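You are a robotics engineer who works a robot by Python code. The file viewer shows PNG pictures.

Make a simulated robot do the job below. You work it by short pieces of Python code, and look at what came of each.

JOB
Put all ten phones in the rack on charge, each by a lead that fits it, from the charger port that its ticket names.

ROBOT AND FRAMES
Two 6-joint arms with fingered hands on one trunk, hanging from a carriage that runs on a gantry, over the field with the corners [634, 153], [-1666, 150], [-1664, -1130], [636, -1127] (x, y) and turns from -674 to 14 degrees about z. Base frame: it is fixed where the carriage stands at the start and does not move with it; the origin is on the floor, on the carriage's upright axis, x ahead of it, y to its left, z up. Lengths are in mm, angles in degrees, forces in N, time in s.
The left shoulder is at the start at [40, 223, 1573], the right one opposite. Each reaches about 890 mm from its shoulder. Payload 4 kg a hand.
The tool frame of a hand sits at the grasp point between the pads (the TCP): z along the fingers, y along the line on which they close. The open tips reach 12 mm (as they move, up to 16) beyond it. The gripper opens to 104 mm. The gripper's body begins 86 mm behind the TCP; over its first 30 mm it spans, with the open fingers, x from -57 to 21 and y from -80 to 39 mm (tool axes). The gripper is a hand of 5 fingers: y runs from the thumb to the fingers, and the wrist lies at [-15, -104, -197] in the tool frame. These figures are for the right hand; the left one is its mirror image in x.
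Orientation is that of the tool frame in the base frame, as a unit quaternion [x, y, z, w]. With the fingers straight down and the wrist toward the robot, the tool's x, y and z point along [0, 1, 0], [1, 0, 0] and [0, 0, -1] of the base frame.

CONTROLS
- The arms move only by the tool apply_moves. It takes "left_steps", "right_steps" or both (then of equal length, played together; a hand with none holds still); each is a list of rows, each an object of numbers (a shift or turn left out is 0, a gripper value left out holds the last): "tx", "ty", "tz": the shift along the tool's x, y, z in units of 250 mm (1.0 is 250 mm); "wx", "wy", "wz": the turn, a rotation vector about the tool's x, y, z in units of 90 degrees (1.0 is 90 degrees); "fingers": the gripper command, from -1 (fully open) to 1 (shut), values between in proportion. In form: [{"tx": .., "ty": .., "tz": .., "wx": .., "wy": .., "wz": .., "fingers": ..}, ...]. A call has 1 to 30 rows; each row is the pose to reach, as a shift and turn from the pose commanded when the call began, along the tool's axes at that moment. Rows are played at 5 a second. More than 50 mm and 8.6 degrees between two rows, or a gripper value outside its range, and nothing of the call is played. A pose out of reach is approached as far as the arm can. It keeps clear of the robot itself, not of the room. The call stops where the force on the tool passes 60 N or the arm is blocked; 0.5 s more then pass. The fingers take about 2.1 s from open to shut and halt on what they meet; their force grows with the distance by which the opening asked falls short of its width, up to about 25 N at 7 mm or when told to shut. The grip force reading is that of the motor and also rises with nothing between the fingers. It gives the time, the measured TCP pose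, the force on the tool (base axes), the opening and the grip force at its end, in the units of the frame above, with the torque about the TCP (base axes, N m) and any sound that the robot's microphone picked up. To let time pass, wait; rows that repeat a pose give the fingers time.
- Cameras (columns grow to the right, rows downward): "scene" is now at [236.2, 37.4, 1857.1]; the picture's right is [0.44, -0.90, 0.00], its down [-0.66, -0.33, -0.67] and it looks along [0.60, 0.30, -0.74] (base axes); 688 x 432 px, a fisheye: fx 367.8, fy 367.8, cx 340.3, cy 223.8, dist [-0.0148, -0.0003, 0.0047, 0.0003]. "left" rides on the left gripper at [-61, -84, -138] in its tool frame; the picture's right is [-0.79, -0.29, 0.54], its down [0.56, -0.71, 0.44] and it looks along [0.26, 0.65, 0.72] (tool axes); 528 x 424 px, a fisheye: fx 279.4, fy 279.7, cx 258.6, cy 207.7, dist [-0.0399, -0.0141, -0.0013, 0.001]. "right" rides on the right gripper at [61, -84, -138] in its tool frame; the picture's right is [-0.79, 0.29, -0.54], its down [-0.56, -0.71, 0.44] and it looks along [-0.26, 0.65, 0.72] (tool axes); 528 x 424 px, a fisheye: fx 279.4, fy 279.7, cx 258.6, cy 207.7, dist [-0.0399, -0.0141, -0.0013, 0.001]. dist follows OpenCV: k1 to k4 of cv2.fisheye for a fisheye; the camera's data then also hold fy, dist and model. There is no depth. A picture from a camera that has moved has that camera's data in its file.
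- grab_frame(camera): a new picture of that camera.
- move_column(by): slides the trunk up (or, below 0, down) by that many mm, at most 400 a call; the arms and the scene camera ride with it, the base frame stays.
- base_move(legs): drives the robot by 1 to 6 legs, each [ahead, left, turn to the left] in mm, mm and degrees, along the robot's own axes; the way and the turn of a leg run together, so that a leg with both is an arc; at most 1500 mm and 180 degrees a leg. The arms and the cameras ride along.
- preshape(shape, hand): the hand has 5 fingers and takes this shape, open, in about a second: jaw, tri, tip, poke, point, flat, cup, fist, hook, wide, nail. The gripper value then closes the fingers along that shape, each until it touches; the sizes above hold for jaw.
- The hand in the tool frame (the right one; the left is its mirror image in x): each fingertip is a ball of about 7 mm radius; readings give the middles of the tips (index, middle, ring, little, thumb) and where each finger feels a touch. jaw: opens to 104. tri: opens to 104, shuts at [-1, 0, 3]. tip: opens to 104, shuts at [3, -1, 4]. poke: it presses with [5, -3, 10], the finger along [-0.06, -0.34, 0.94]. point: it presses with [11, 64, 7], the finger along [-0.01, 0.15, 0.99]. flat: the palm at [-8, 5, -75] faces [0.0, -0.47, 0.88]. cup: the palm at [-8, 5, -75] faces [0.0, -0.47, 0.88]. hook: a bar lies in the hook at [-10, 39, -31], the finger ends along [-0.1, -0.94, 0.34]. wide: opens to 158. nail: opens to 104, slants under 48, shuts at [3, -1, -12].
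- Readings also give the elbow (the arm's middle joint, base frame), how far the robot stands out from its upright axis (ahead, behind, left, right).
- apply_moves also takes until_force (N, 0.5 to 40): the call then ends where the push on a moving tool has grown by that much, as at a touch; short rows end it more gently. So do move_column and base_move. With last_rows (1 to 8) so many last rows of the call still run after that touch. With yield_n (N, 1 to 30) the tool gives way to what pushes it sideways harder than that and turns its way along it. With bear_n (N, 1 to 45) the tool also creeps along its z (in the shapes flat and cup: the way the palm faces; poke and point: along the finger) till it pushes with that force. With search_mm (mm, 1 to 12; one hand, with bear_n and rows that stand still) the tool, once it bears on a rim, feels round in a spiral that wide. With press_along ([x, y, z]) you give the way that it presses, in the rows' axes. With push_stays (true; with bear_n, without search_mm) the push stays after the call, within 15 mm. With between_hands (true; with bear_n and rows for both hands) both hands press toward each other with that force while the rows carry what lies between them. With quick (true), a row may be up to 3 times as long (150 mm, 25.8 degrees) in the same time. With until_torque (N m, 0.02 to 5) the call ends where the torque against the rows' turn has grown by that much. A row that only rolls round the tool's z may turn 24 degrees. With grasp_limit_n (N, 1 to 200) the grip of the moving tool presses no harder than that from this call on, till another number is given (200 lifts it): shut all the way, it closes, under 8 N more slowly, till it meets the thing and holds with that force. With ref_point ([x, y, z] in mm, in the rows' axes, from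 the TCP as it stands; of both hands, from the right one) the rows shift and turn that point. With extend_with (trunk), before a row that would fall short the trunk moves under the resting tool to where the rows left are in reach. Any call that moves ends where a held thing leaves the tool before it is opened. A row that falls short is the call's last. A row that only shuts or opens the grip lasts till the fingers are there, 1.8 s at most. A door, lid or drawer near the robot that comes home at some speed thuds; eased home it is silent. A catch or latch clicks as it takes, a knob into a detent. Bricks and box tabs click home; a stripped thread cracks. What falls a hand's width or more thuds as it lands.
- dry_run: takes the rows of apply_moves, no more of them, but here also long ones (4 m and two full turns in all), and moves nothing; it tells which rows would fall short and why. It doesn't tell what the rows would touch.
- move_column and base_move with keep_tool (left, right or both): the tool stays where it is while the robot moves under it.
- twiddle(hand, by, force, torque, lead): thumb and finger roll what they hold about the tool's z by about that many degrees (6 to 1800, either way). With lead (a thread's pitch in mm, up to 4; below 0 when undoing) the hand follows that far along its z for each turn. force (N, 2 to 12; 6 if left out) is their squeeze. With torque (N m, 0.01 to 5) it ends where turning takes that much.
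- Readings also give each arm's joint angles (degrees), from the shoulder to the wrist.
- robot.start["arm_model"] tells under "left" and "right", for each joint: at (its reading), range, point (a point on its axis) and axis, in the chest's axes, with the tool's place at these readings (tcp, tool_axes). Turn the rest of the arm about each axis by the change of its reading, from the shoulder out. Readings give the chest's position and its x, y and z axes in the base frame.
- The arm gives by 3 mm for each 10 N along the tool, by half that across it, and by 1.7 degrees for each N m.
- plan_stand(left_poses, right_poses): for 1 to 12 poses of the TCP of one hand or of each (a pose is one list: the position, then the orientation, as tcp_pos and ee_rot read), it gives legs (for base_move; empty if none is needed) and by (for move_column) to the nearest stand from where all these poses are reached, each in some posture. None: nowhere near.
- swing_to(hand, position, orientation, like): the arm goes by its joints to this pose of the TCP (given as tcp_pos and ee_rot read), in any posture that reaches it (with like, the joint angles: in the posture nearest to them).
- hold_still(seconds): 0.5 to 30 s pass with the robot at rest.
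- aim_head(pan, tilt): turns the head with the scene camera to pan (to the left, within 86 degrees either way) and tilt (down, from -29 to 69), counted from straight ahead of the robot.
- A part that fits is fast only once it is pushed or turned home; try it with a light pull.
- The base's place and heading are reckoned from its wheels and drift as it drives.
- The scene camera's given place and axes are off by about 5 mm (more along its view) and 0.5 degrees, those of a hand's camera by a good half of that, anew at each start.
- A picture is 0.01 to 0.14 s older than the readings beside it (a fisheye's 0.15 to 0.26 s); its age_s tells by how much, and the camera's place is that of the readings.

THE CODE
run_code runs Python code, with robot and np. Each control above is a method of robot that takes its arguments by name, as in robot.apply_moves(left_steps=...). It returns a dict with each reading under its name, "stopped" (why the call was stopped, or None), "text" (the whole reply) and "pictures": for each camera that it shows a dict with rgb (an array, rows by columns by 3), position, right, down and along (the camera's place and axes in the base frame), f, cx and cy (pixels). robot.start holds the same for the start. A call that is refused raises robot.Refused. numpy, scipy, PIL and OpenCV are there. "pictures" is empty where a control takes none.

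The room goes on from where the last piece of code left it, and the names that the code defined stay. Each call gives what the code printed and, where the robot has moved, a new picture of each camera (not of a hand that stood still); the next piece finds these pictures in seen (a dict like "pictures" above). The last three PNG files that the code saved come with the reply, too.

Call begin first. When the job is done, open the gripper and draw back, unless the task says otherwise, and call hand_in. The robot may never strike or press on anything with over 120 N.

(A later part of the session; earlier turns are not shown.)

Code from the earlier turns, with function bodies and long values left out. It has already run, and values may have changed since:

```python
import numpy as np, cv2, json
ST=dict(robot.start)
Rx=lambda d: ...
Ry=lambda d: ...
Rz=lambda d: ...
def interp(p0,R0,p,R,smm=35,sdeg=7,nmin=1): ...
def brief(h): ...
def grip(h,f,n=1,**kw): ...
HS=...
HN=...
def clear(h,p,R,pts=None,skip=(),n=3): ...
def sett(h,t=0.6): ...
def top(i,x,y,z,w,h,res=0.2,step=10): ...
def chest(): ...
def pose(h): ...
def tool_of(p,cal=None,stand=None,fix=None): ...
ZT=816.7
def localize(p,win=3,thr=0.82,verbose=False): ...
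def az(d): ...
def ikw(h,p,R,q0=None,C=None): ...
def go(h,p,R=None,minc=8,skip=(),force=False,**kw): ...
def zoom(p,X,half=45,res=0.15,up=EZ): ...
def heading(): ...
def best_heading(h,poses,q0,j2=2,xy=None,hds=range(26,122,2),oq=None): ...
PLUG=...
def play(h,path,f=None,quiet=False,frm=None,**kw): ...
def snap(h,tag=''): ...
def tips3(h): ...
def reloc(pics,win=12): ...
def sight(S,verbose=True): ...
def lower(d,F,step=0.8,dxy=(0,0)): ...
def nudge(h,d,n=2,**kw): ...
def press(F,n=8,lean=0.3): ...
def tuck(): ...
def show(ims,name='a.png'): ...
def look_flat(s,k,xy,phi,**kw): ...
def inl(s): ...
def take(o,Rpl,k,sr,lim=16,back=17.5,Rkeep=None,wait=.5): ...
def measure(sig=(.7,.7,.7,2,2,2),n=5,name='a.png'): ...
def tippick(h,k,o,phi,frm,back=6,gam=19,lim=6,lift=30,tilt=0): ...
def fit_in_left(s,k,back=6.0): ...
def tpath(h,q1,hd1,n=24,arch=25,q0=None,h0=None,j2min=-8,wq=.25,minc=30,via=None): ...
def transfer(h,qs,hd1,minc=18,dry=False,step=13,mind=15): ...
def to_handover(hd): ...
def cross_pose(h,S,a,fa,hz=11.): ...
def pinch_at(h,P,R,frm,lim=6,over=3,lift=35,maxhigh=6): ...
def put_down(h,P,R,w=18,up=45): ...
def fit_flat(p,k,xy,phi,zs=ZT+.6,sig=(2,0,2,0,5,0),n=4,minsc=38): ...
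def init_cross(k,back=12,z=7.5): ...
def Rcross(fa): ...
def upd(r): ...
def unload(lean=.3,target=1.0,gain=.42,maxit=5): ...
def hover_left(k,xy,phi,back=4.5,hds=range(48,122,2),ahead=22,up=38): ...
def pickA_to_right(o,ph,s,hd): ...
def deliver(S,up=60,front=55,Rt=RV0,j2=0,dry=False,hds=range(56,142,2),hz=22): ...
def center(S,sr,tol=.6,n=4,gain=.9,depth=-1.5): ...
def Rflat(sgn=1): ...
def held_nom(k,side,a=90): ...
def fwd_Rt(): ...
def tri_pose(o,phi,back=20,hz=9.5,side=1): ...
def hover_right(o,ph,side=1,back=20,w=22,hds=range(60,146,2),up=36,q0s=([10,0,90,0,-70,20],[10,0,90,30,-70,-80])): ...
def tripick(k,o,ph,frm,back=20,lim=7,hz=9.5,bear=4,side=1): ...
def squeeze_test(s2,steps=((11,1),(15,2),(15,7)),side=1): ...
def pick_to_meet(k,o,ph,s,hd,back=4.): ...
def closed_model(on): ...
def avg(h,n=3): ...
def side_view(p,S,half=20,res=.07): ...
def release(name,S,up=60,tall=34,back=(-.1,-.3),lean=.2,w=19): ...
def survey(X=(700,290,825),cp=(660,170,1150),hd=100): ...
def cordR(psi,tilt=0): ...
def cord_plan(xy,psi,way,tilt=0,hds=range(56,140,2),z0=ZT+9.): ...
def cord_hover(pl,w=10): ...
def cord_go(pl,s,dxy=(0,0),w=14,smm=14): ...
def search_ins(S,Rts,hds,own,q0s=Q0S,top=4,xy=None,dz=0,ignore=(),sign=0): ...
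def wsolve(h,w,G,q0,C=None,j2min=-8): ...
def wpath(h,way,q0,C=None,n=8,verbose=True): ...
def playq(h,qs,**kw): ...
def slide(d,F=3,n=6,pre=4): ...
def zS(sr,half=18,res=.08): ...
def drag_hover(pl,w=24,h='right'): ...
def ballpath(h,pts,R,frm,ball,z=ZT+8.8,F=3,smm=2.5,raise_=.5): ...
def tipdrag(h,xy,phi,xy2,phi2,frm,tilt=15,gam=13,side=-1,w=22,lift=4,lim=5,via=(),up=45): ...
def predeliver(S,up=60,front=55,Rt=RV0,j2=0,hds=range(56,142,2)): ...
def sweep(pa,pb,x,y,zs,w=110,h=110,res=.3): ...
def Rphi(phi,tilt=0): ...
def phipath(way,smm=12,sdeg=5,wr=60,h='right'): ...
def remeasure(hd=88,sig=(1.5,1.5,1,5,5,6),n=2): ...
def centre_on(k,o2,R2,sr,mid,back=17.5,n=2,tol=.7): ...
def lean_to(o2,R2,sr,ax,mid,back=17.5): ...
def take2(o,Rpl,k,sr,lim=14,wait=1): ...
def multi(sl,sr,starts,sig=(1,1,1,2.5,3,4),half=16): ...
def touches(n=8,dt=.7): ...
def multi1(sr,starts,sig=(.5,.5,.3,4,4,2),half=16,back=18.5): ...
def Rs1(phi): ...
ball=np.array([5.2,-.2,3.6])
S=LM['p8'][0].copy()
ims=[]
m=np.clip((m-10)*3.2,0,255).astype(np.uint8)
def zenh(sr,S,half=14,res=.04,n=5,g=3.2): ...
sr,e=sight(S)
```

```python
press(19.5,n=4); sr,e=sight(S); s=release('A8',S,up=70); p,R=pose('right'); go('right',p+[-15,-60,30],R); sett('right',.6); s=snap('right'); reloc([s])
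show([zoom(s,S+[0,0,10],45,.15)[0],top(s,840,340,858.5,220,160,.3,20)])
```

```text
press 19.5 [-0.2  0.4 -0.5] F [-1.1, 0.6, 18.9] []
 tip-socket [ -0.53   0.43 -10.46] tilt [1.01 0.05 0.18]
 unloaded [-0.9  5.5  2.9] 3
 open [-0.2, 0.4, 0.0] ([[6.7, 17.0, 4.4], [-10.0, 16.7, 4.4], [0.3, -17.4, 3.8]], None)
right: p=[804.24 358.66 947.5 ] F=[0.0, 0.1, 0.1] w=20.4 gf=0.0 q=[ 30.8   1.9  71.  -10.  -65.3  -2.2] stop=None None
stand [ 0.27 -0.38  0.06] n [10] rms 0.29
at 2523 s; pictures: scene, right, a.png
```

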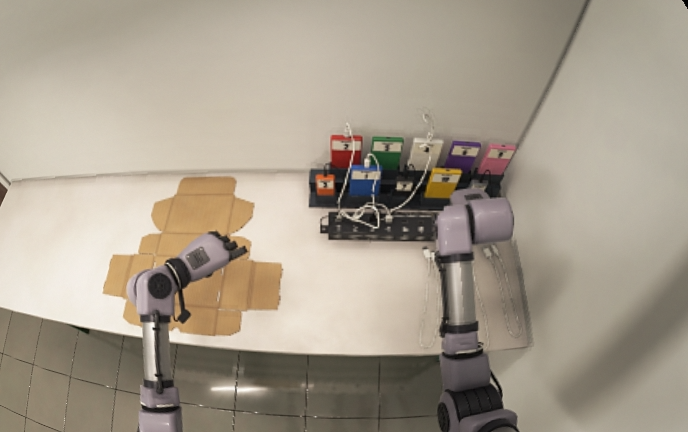

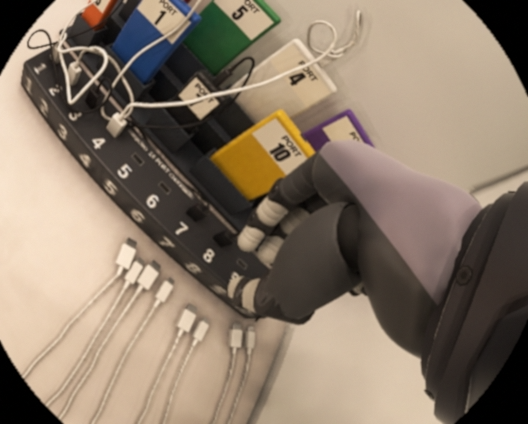

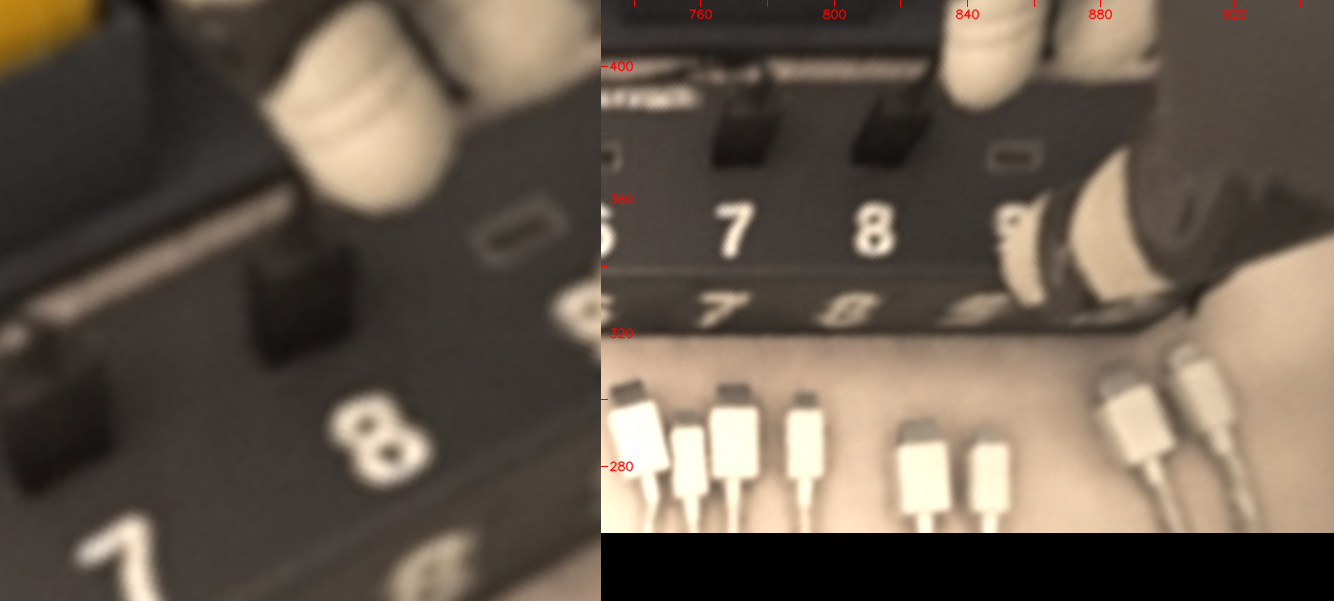

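```python
p,R=pose('right'); go('right',p+[-20,-60,20],R)
s=survey(X=(780,270,825),cp=(720,150,1120),hd=100)
show([top(s,740,215,ZT+4,520,380,.4,40)])
```

```text
look right q [  8.   8. 112.  -1. -82.  10.] tcp [788. 238. 987.] cam [ 720.  150. 1120.] pix [175. 275.] [(137, 'side', 'wrist')]
 plan [[799, 231, 1008], [760, 247, 1008], [788, 238, 987]] (101, 'table', 't0') 347 j2 -6
stand [ 0.41 -0.7   0.03] n [12] rms 0.52
at 2531 s; pictures: scene, right, left, a.png
```

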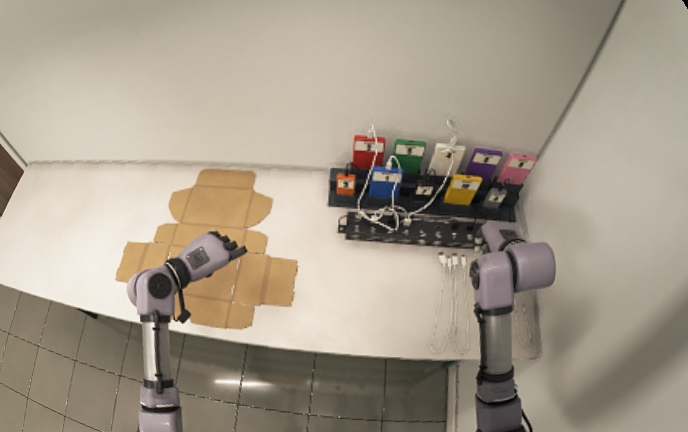

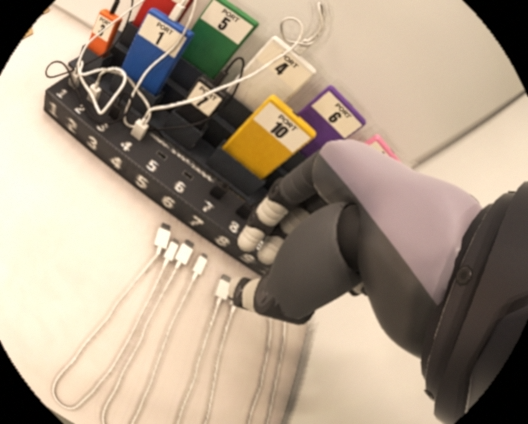

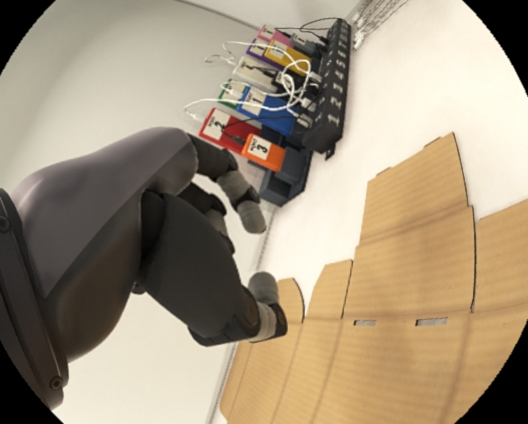

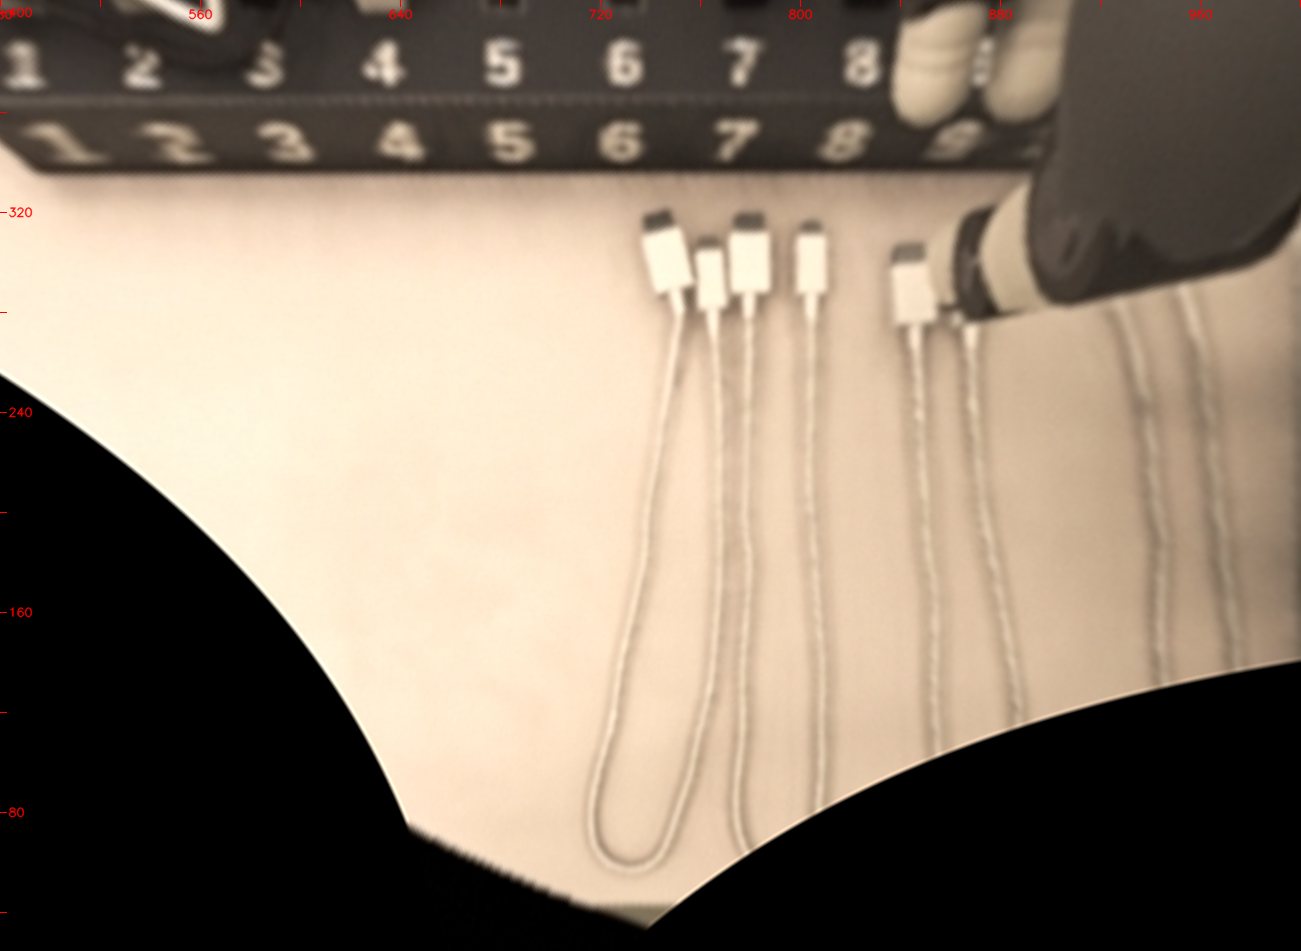

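```python
print(list(zip(HN,HS.round(0).tolist())))
Rb0=np.array([[0,1,0],[1,0,0],[0,0,-1.]]).T
def pokeR(yaw,tilt,roll=0):
    "tool y along az(yaw); fingers lean toward +y by tilt"
    return Rx(tilt)@Rz(yaw)@Ry(roll)@Rb0
FING=[n for n in HN if n[0] in 'imrlt' and len(n)<=2]
for yaw in(0,-30,-60,150,180,210):
  for tilt in(15,):
    R=pokeR(yaw,tilt); ps=[(np.array([761,319,ZT+8.8])-R@ball,R),(np.array([725,305,ZT+8.8])-R@ball,R),(np.array([761,319,ZT+60])-R@ball,R)]
    for q6 in(-90,0,90,150):
        b=best_heading('right',ps,[0,0,90,0,-60,q6],j2=3,hds=range(60,140,4))
        if b: print(yaw,tilt,b,(R@[-.06,-.34,.94]).round(2),clear('right',*ps[0],skip=FING)); break
```

```text
[('i0', [7.0, 12.0, 4.0, 8.0]), ('i1', [10.0, 28.0, -18.0, 10.0]), ('i2', [10.0, 42.0, -45.0, 11.0]), ('i3', [10.0, 28.0, -85.0, 15.0]), ('t0', [0.0, -14.0, 3.0, 8.0]), ('t1', [0.0, -32.0, -18.0, 10.0]), ('t2', [3.0, -50.0, -48.0, 13.0]), ('t3', [5.0, -48.0, -85.0, 20.0]), ('m', [-10.0, 29.0, -35.0, 11.0]), ('r', [-29.0, 25.0, -37.0, 11.0]), ('l', [-50.0, 21.0, -44.0, 13.0]), ('mt', [-10.0, -3.0, -46.0, 8.0]), ('lt', [-42.0, -10.0, -62.0, 8.0]), ('lk', [-45.0, 15.0, -88.0, 18.0]), ('mk', [-18.0, 22.0, -88.0, 18.0]), ('palm', [-15.0, -15.0, -108.0, 40.0]), ('palm2', [-15.0, -50.0, -138.0, 42.0]), ('wrist', [-15.0, -104.0, -197.0, 70.0]), ('cam', [61.0, -84.0, -138.0, 22.0])]
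0 15 (np.float64(7.823233668657541), 112, array([ 18.,   5.,  70., -35., -89., 116.])) [-0.34  0.19 -0.92] [(55, 'chg', 'palm'), (65, 'A7', 'palm'), (71, 'A4', 'cam')]
-30 15 (np.float64(18.73046374975764), 108, array([ 32.,   2.,  53., -27., -99., 140.])) [-0.32  0.36 -0.88] [(50, 'chg', 'palm'), (59, 'A7', 'palm'), (59, 'ph10', 'cam')]
150 15 (np.float64(7.880878988081076), 92, array([ 29.,   7.,  67.,  42., -65., -71.])) [ 0.32  0.13 -0.94] [(41, 'A7', 'palm'), (43, 'A8', 'palm'), (44, 'chg', 'palm')]
180 15 (np.float64(20.320891436449138), 96, array([ 36.,  12.,  56.,  47., -81., -98.])) [ 0.34  0.3  -0.89] [(34, 'A7', 'palm'), (40, 'A8', 'palm'), (43, 'chg', 'palm')]
210 15 (np.float64(56.69858080571103), 108, array([  33.,   23.,   59.,   51.,  -94., -116.])) [ 0.26  0.46 -0.85] [(32, 'A7', 'palm'), (42, 'A8', 'palm'), (43, 'chg', 'palm')]
at 2531 s; pictures: none, as the robot has not moved
```

```python
R=pokeR(0,15); upd(robot.preshape(shape='poke',hand='right'))
C=(chest()[0],Rz(112)); q,e=ikw('right',np.array([768,312,ZT+55])-R@ball,R,[18,5,70,-35,-89,116],C); print(q,e)
transfer('right',tpath('right',q,112,arch=10),112); sett('right',.6); s=snap('right'); reloc([s]); print(ST['right_fingertips'])
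show([top(s,765,305,ZT+6,100,80,.12,10)])
```

```text
[ 16.74   5.77  71.02 -34.   -89.09 116.26] 0.15626477667352412
 plan [[840, 245, 941], [715, 294, 941], [768, 306, 874]] (17, 'chg', 'i0') 421 j2 6
Traceback (most recent call last):
  File "code368", line 3, in <module>
    transfer('right',tpath('right',q,112,arch=10),112); sett('right',.6); s=snap('right'); reloc([s]); print(ST['right_fingertips'])
    ~~~~~~~~^^^^^^^^^^^^^^^^^^^^^^^^^^^^^^^^^^^^^^^^^^
  File "code164", line 27, in transfer
    if cl[0]<minc or dd<mind: raise Exception('transfer refused')
                              ^^^^^^^^^^^^^^^^^^^^^^^^^^^^^^^^^^^
Exception: transfer refused
at 2532 s; pictures: scene, right
```

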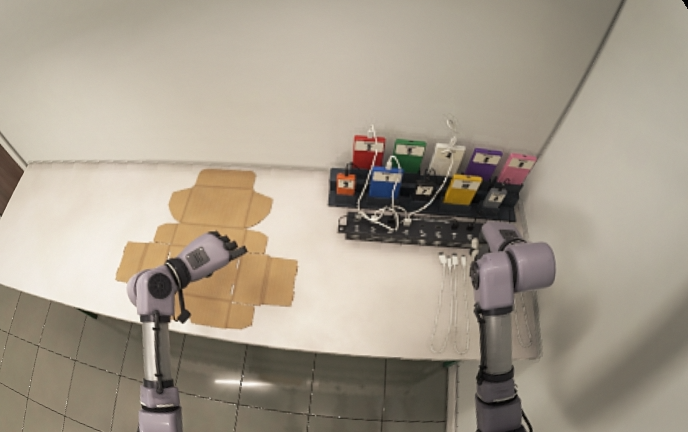

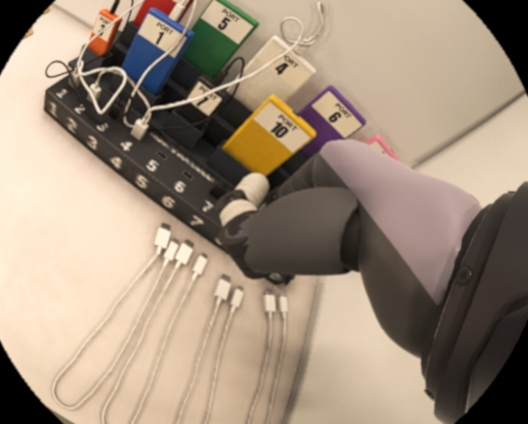

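```python
q,e=ikw('right',np.array([775,300,ZT+62])-R@ball,R,[18,5,70,-35,-89,116],C)
transfer('right',tpath('right',q,112,arch=10),112); sett('right',.6); s=snap('right'); reloc([s]); print(ST['right_fingertips'])
show([top(s,765,305,ZT+6,100,80,.12,10)])
```

```text
plan [[843, 238, 945], [719, 288, 945], [775, 294, 881]] (31, 'chg', 'i0') 424 j2 6
stand [-0.74 -0.9   0.04] n [12] rms 0.38
[[4.0, -12.0, -2.1], [-10.9, -3.4, -46.7], [-25.6, -6.6, -55.6], [-42.5, -10.0, -62.0], [15.1, 0.0, -35.4]]
at 2541 s; pictures: scene, right, left, a.png
```

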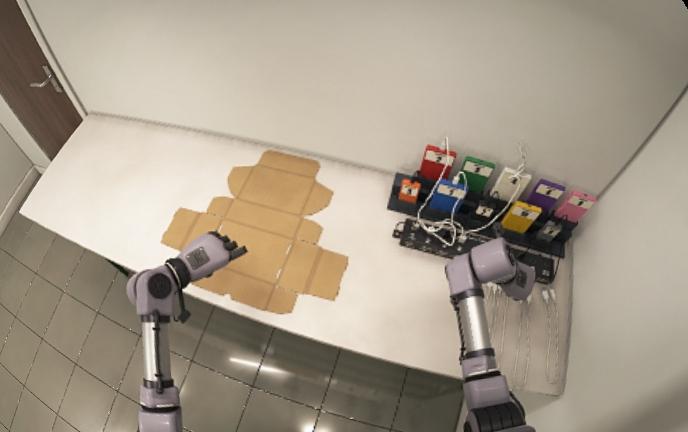

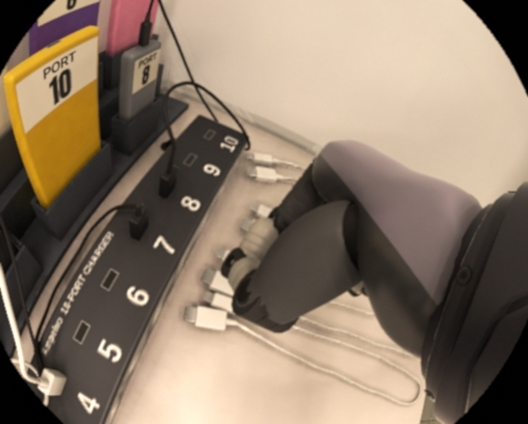

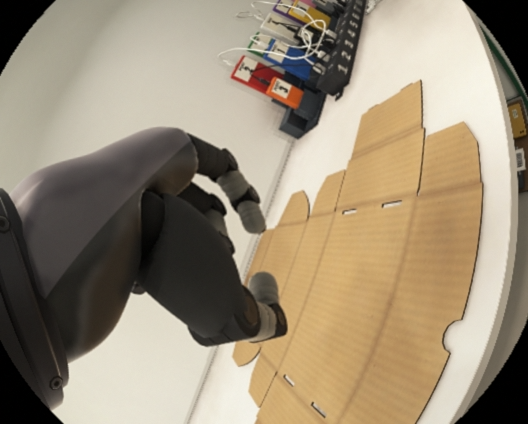

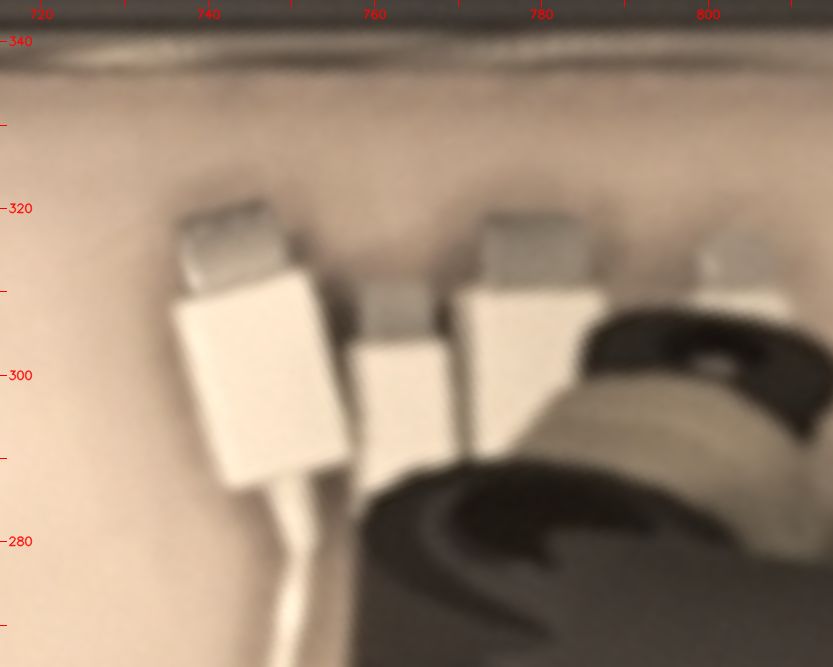

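```python
print(ST['right_grip_width'],ST['right_grip_force'],ST['right_touch'])
upd(robot.preshape(shape='poke',hand='right')); sett('right',.6); print(ST['right_fingertips'],ST['right_grip_width'],ST['right_grip_force'],ST['right_touch'])
```

```text
0.0 0.1 None
[[4.0, -12.0, -2.1], [-10.9, -3.4, -46.7], [-25.6, -6.6, -55.6], [-42.5, -10.0, -62.0], [15.1, 0.0, -35.4]] 0.0 0.0 None
at 2543 s; pictures: scene
```

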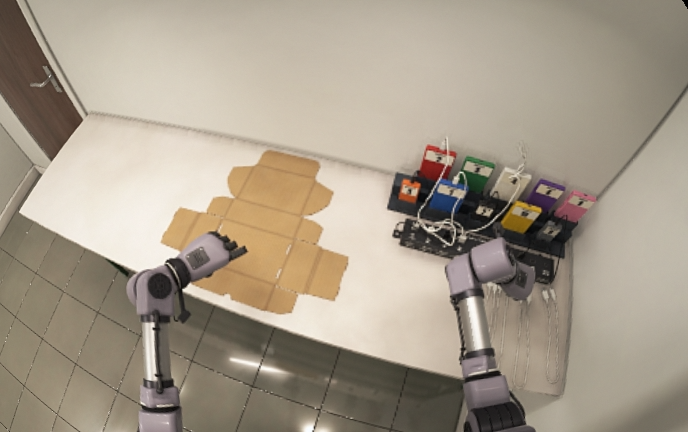

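```python
p,R_=pose('right'); go('right',p+[0,-25,40],R_)
s0=snap('right'); F0=np.array(ST['right_fingertips'][0])
grip('right',-1,3); print(ST['right_fingertips']); grip('right',1,3,grasp_limit_n=20); sett('right',.5); print(ST['right_fingertips'])
s1=snap('right')
ims=[]
for s_ in(s0,s1):
    t,R_=tool_of(s_); im,f,g=zoom(s_,t,35,.14)
    for X,c in((F0,(255,0,0)),(ball,(0,255,0))): cv2.circle(im,tuple(int(v) for v in f(t+R_@X)),int(7/.14),c,1)
    ims.append(im)
show(ims)
```

```text
[[4.4, -11.0, -2.7], [-10.9, -3.4, -46.7], [-25.6, -6.6, -55.6], [-42.5, -10.0, -62.0], [15.1, 0.0, -35.4]]
[[4.4, -11.0, -2.7], [-10.9, -3.4, -46.7], [-25.6, -6.6, -55.6], [-42.5, -10.0, -62.0], [15.1, 0.0, -35.4]]
at 2546 s; pictures: scene, right, a.png
```

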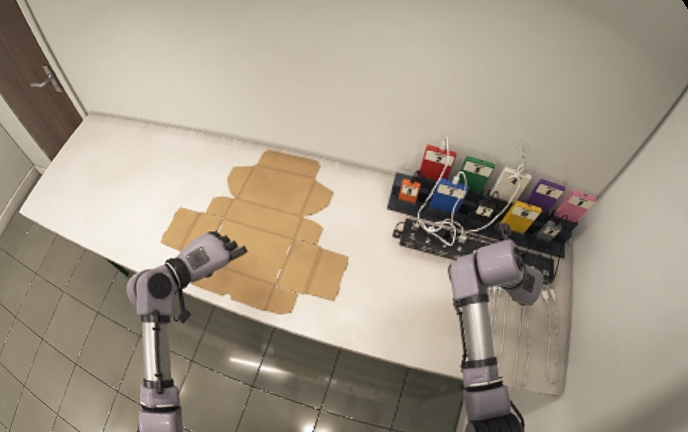

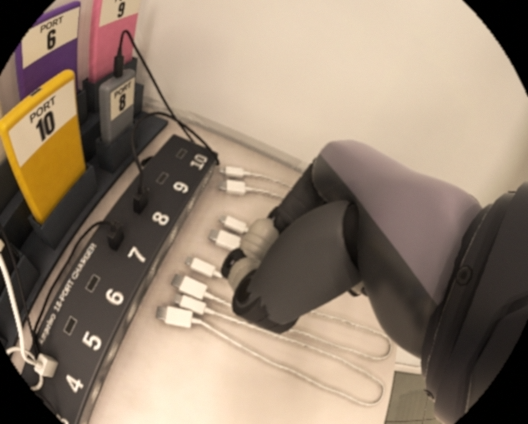

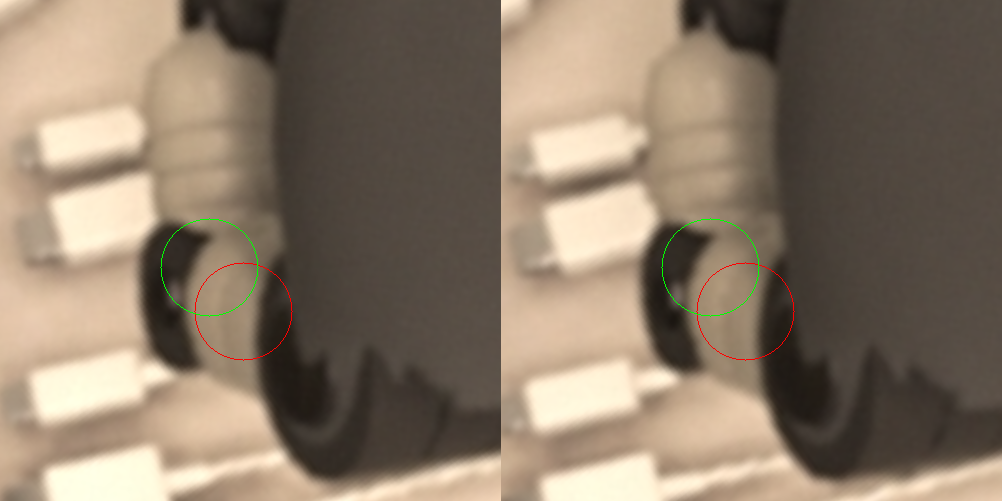

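```python
R=pokeR(0,15); P=np.array([690,270,ZT+7])-R@ball; go('right',P+[0,0,30],R); sett('right',.5); s=snap('right'); localize(s,3)
play('right',interp(*tool_of(s),P+[0,0,8],R,smm=10)+[(P+[0,0,8],R)],frm=tool_of(s)); p,R0=pose('right'); play('right',interp(p,R0,p+[0,0,-18],R0,smm=1.2),until_force=1.8,quiet=True)
sett('right',.5); s=snap('right'); localize(s,3); t,Rr=tool_of(s); print(ST['right_touch'],ST['right_fingertips'][0],t+Rr@ball-[0,0,ZT],t+Rr@np.array(ST['right_fingertips'][0])-[0,0,ZT],ST['right_contact_force'])
sl=avg('left',3); ims=[]; im,f,g=zoom(sl,t,60,.2)
for X,c in((np.array(ST['right_fingertips'][0]),(255,0,0)),(ball,(0,255,0))): cv2.circle(im,tuple(int(v) for v in f(t+Rr@X)),int(7/.2),c,1)
show([im])
```

```text
[[1.5, -3.9, 8.0], None, None, None, None] [4.9, -7.2, 0.4] [691.01 269.28   5.07] [684.01 268.14   8.08] [-0.9, -0.6, 3.6]
at 2553 s; pictures: scene, right, a.png
```

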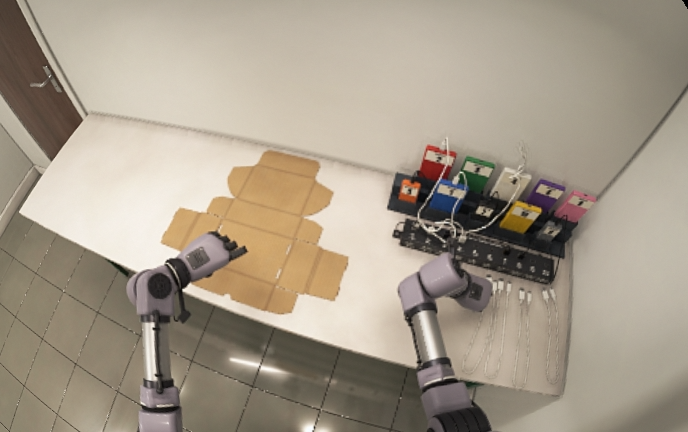

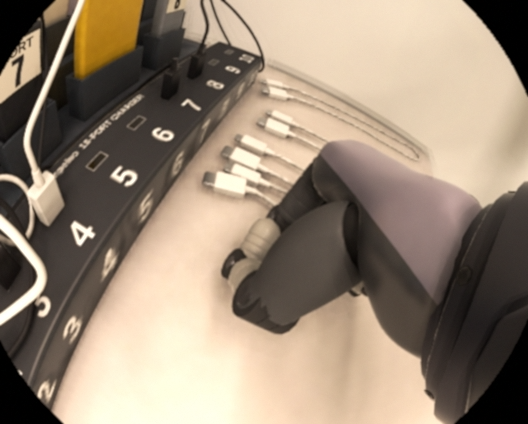

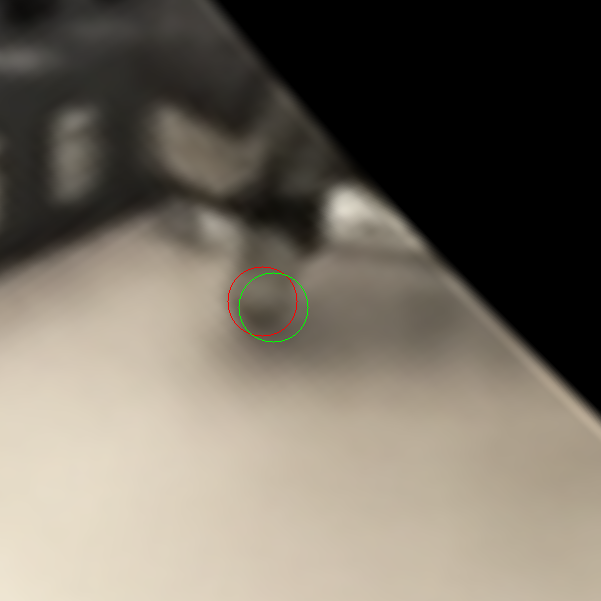

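```python
ball2=np.array([4.4,-5,.8]); p,R0=pose('right'); play('right',[(p+[0,0,z],R0) for z in(6,16,30)])
go('right',np.array([761.5,312,ZT+38])-R@ball2,R,minc=3); sett('right',.5); s=snap('right'); localize(s,3); print(ST['right_fingertips'][0])
s=ballpath('right',[(762,320.5),(752,318),(742,310),(728,300),(716,294)],R,tool_of(s),ball2,z=ZT+7.8)
p,R0=pose('right'); play('right',[(p+[z*.5,-z*.1,z],R0) for z in(6,16,32,60)]); sett('right',.5); s=snap('right'); localize(s,3); show([top(s,735,295,ZT+6,130,100,.15,10)])
```

```text
[5.2, 0.3, 3.3]
 down [-1.06  0.63  2.14] [[0.6, 3.3, 10.2], None, None, None, None]
 ball [760.76 321.86 826.46]
right: p=[720.81 288.97 826.93] F=[0.1, 1.3, 0.1] w=0.0 gf=0.0 q=[ 17.6   0.   62.  -39.6 -83.6 123. ] stop=None [[0.8, 3.3, 10.2], None, None, None, None]
at 2566 s; pictures: scene, right, a.png
```

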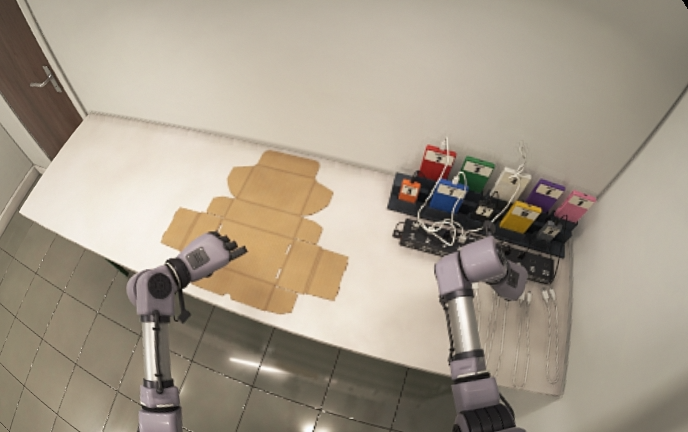

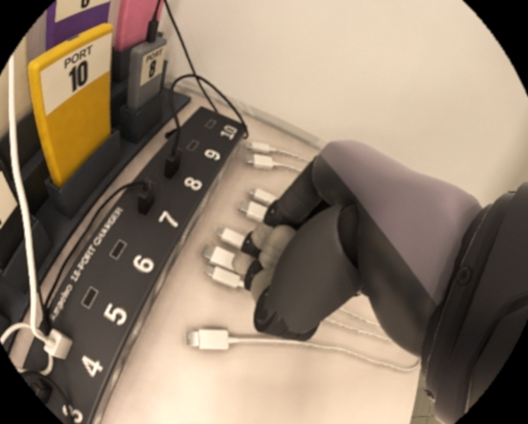

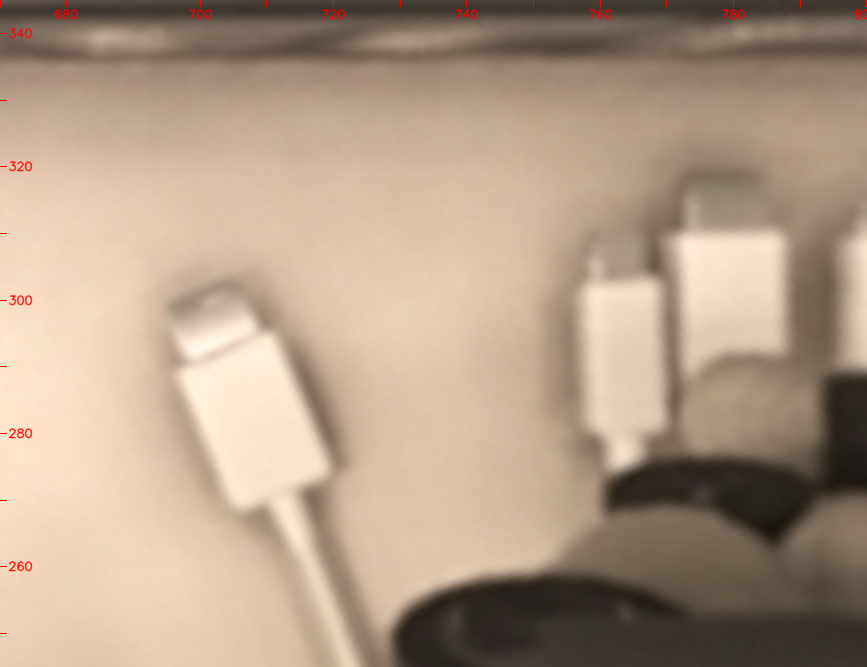

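```python
def push(xy,phi,k,d,s,ang=None,off=0.,gap=4,R=None,side=1):
    "pushes a flat plug from its right side (side=1) by d mm"
    R=pokeR(0,15) if R is None else R; n=az(phi+90*side)[:2]; u=n if ang is None else az(ang)[:2]; c0=np.array(xy,float)+az(phi)[:2]*off-n*(PLUG[k]['body'][0]/2+7)
    a=c0-n*gap; s=ballpath('right',[a,c0,c0+u*d],R,tool_of(s),ball,z=ZT+7.8,smm=4)
    p,R0=pose('right'); play('right',[(p+[z*.6,-z*.25,z],R0) for z in(5,16,32,60)]); sett('right',.5); s=snap('right'); localize(s,3); return s,np.array(xy)+u*d
print(PLUG)
s,g=push((708,282),112,'A',55,s,off=-1); show([top(s,g[0]+20,g[1],ZT+6,150,120,.18,10)])
```

```text
{'A': {'body': (15.5, 7.8, 22.5), 'shell': (12, 4.5, 9.0)}, 'C': {'body': (11.3, 6.7, 22.5), 'shell': (8.3, 2.6, 6.7)}, 'B': {'body': (7.8, 7.8, 22.5), 'shell': (3.5, 3.5, 13.5)}}
 down [ 1.26 -0.66  0.82] [[0.5, 2.2, 9.8], None, None, None, None]
 ball [726.94 287.44 823.96]
right: p=[671.06 259.83 827.1 ] F=[0.2, -0.4, 0.4] w=0.0 gf=0.0 q=[ 15.9  -6.5  63.7 -45.9 -85.6 125.2] stop=None None
at 2577 s; pictures: scene, right, a.png
```

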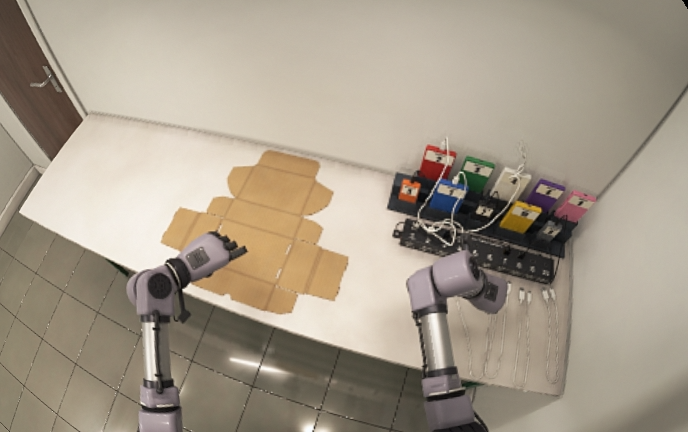

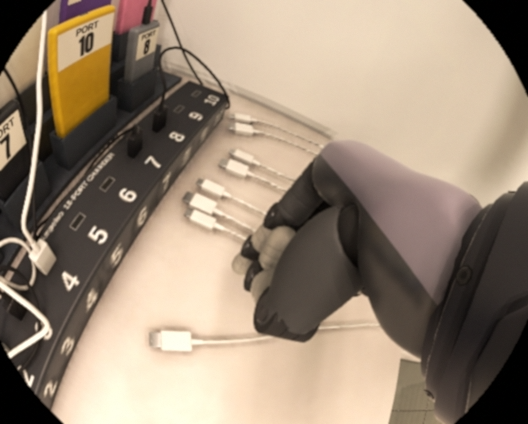

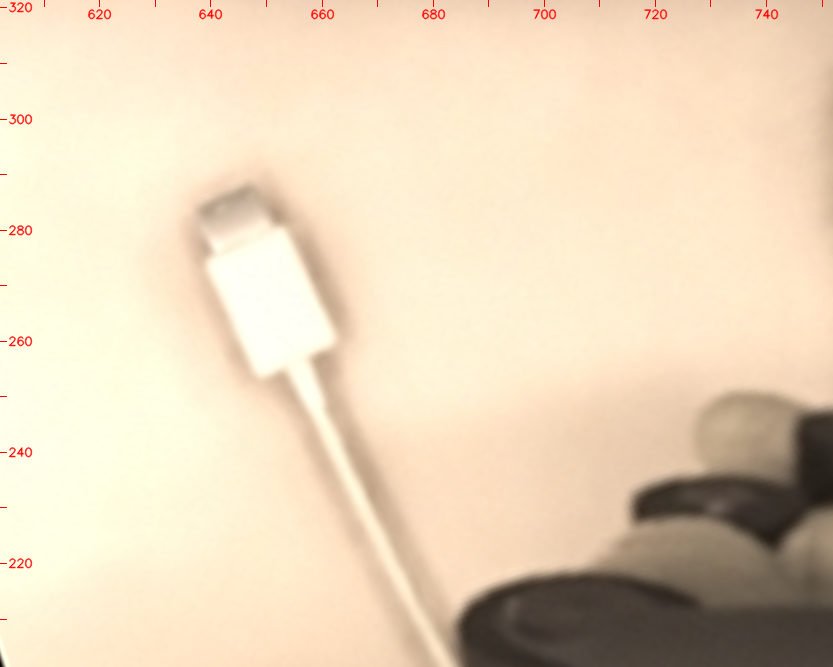

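```python
R=pokeR(0,15); go('right',np.array([764.5,314,ZT+45])-R@ball,R,minc=3); sett('right',.5); s=snap('right'); localize(s,3); print(ST['right_fingertips'][0])
s=ballpath('right',[(763.5,322.5),(764,312),(763,300),(759,288),(750,278)],R,tool_of(s),ball,z=ZT+7.8)
p,R0=pose('right'); play('right',[(p+[z*.6,-z*.3,z],R0) for z in(5,16,32,60)]); sett('right',.5); s=snap('right'); localize(s,3); show([top(s,750,280,ZT+6,130,110,.15,10)])
```

```text
[4.4, -2.1, 1.9]
 down [ 0.54  0.73 -0.46] [[1.4, 0.5, 9.5], None, None, None, None]
 ball [763.17 323.33 823.14]
right: p=[751.56 271.51 826.5 ] F=[0.7, 0.4, 0.6] w=0.0 gf=0.1 q=[ 12.7   2.4  68.5 -37.5 -84.4 121.3] stop=None None
at 2589 s; pictures: scene, right, a.png
```

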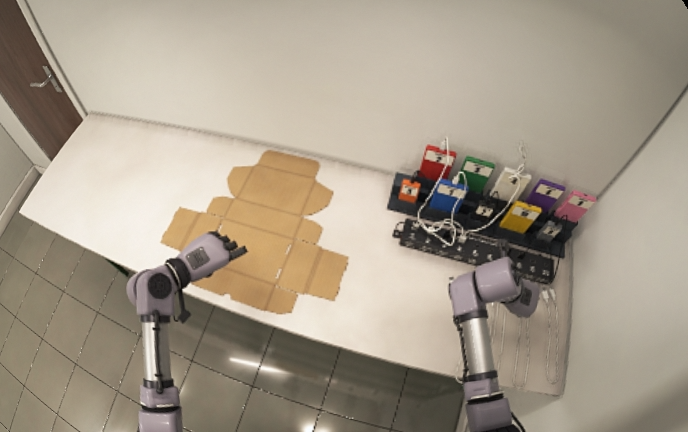

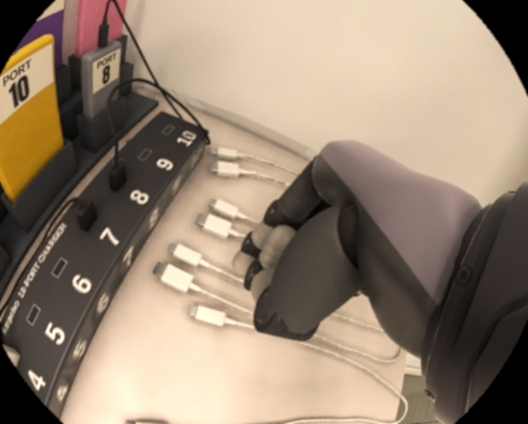

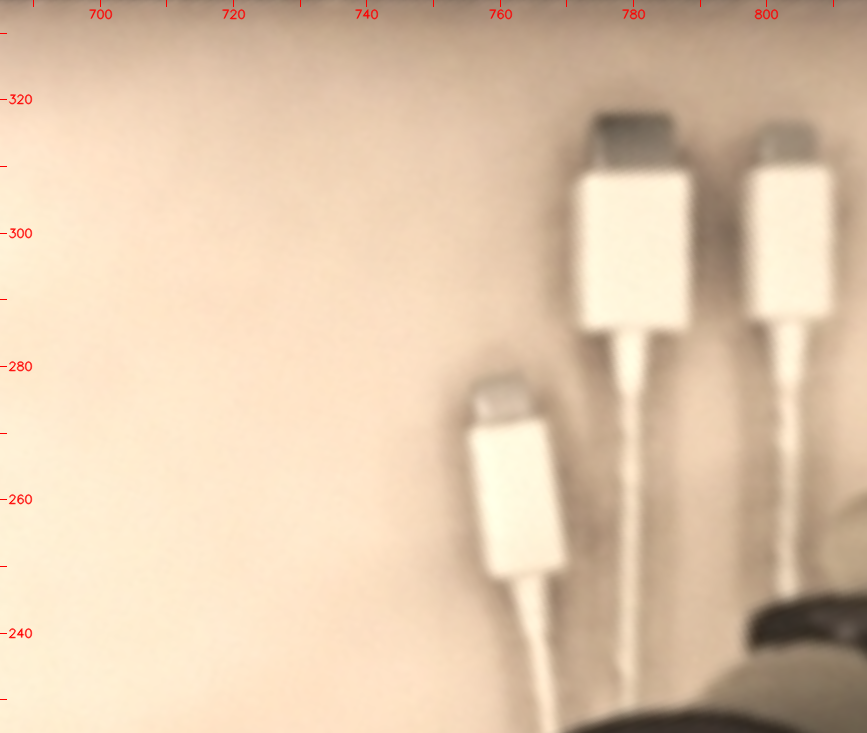

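```python
def poke_hover(xy,R,z=55,hds=range(80,140,2),ends=(),q0=(15,0,70,-38,-88,120)):
    ps=[(np.r_[xy,ZT+z]-R@ball,R),(np.r_[xy,ZT+8]-R@ball,R)]+[(np.r_[e,ZT+8]-R@ball,R) for e in ends]
    b=best_heading('right',ps,q0,j2=2,hds=hds); print(' heading',b); hd=b[1] if abs(b[1]-heading())>3 else heading()
    if ST['right_shape']!='poke': upd(robot.preshape(shape='poke',hand='right'))
    q,e=ikw('right',*ps[0],b[2],(chest()[0],Rz(hd))); transfer('right',tpath('right',q,hd,arch=15),hd,step=25,minc=12); sett('right',.6); s=snap('right'); reloc([s]); print(ST['right_fingertips'][0]); return s
s=poke_hover((672,272),R,ends=[(625,255)])
s,g=push((651,267),113,'A',46,s,off=0,ang=210); show([top(s,g[0]+20,g[1],ZT+6,150,120,.18,10)])
```

```text
heading (np.float64(22.850907177913683), 122, array([ 10.,  -3.,  71., -41., -92., 130.]))
 plan [[779, 243, 895], [678, 275, 895], [672, 266, 874]] (46, 'table', 't0') 405 j2 3
stand [-1.82 -1.21  0.03] n [11] rms 0.37
[5.3, -0.9, 3.0]
 down [ 0.21  0.22 -0.46] [[1.5, 1.4, 10.3], None, None, None, None]
 ball [667.82 274.61 824.58]
right: p=[626.4  244.17 827.9 ] F=[-0.5, 0.6, -0.4] w=0.0 gf=0.0 q=[  9.8  -3.2  72.6 -41.5 -93.  129.7] stop=None None
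at 2606 s; pictures: scene, right, left, a.png
```

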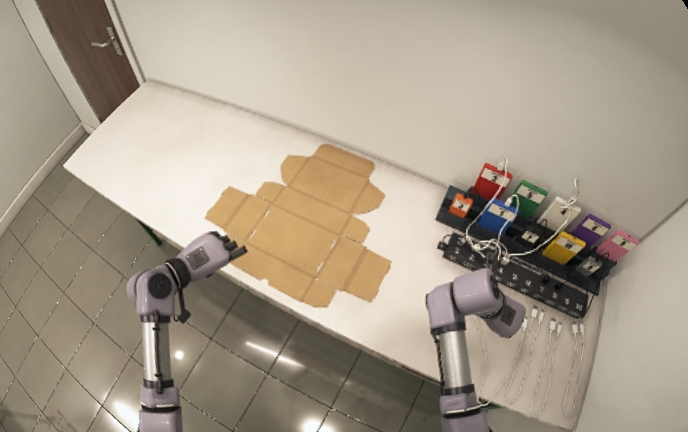

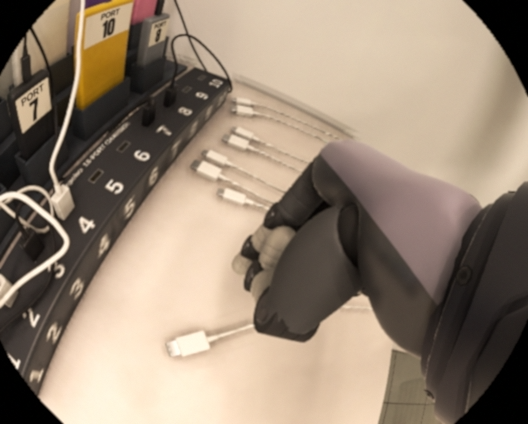

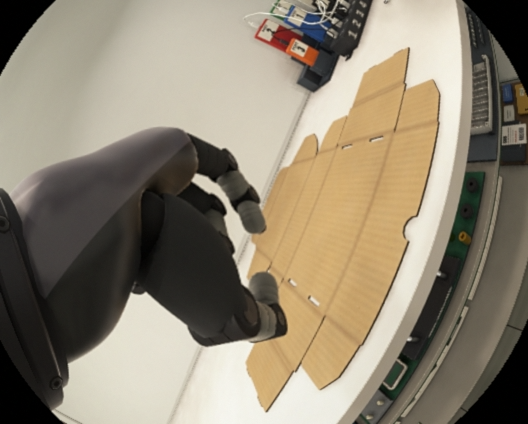

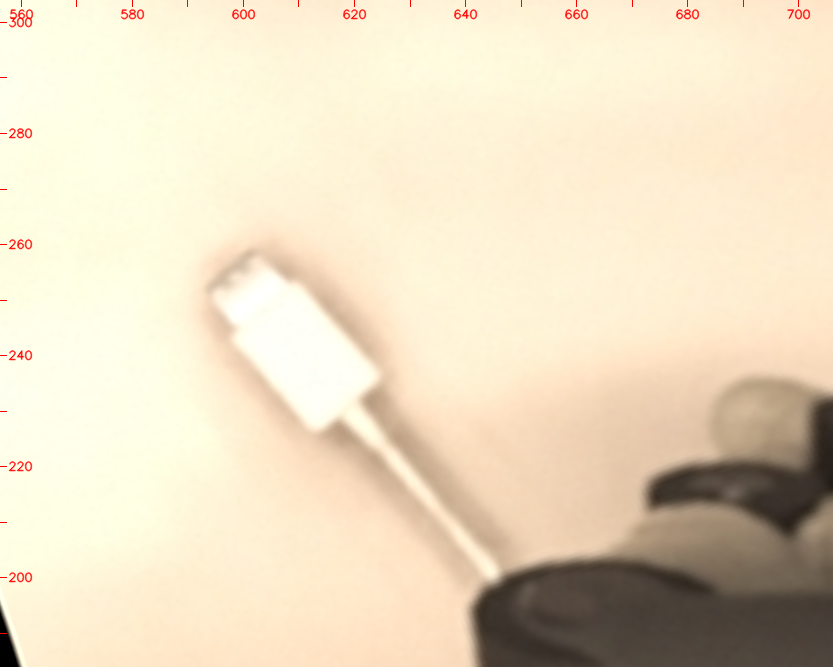

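```python
p,R0=pose('right'); go('right',p+[0,-10,50],R0); upd(robot.preshape(shape='tri',hand='right')); tuck()
s=hover_left('A',(611.5,240),131)
o,ph,R2=look_flat(s,'A',(611.5,240),131,sig=(3,0,3,0,6,0),minsc=25)
```

```text
heading (np.float64(5.037705801505869), 56, array([  4.,   4.,  93.,   6., -60.,  -3.])) [(18, 'table', 'm'), (27, 'chg', 'l'), (60, 'A2', 'l')] [(20, 'table', 'i0'), (28, 'chg', 'l'), (43, 'A2', 'l')]
 plan [[74, 14, 935], [234, 166, 935], [235, 115, 932], [421, 199, 932], [397, 214, 910], [608, 230, 910], [590, 265, 894]] (37, 'side', 'wrist') 344 j2 4
stand [ 1.66 -1.05  0.06] n [7, 1] rms 0.38
 flat A [603.66 248.67 821.2 ] 131.6 [0.11 0.43 0.64] [93.9 93.9 93.9 75. ]
at 2630 s; pictures: scene, right, left, a.png
```

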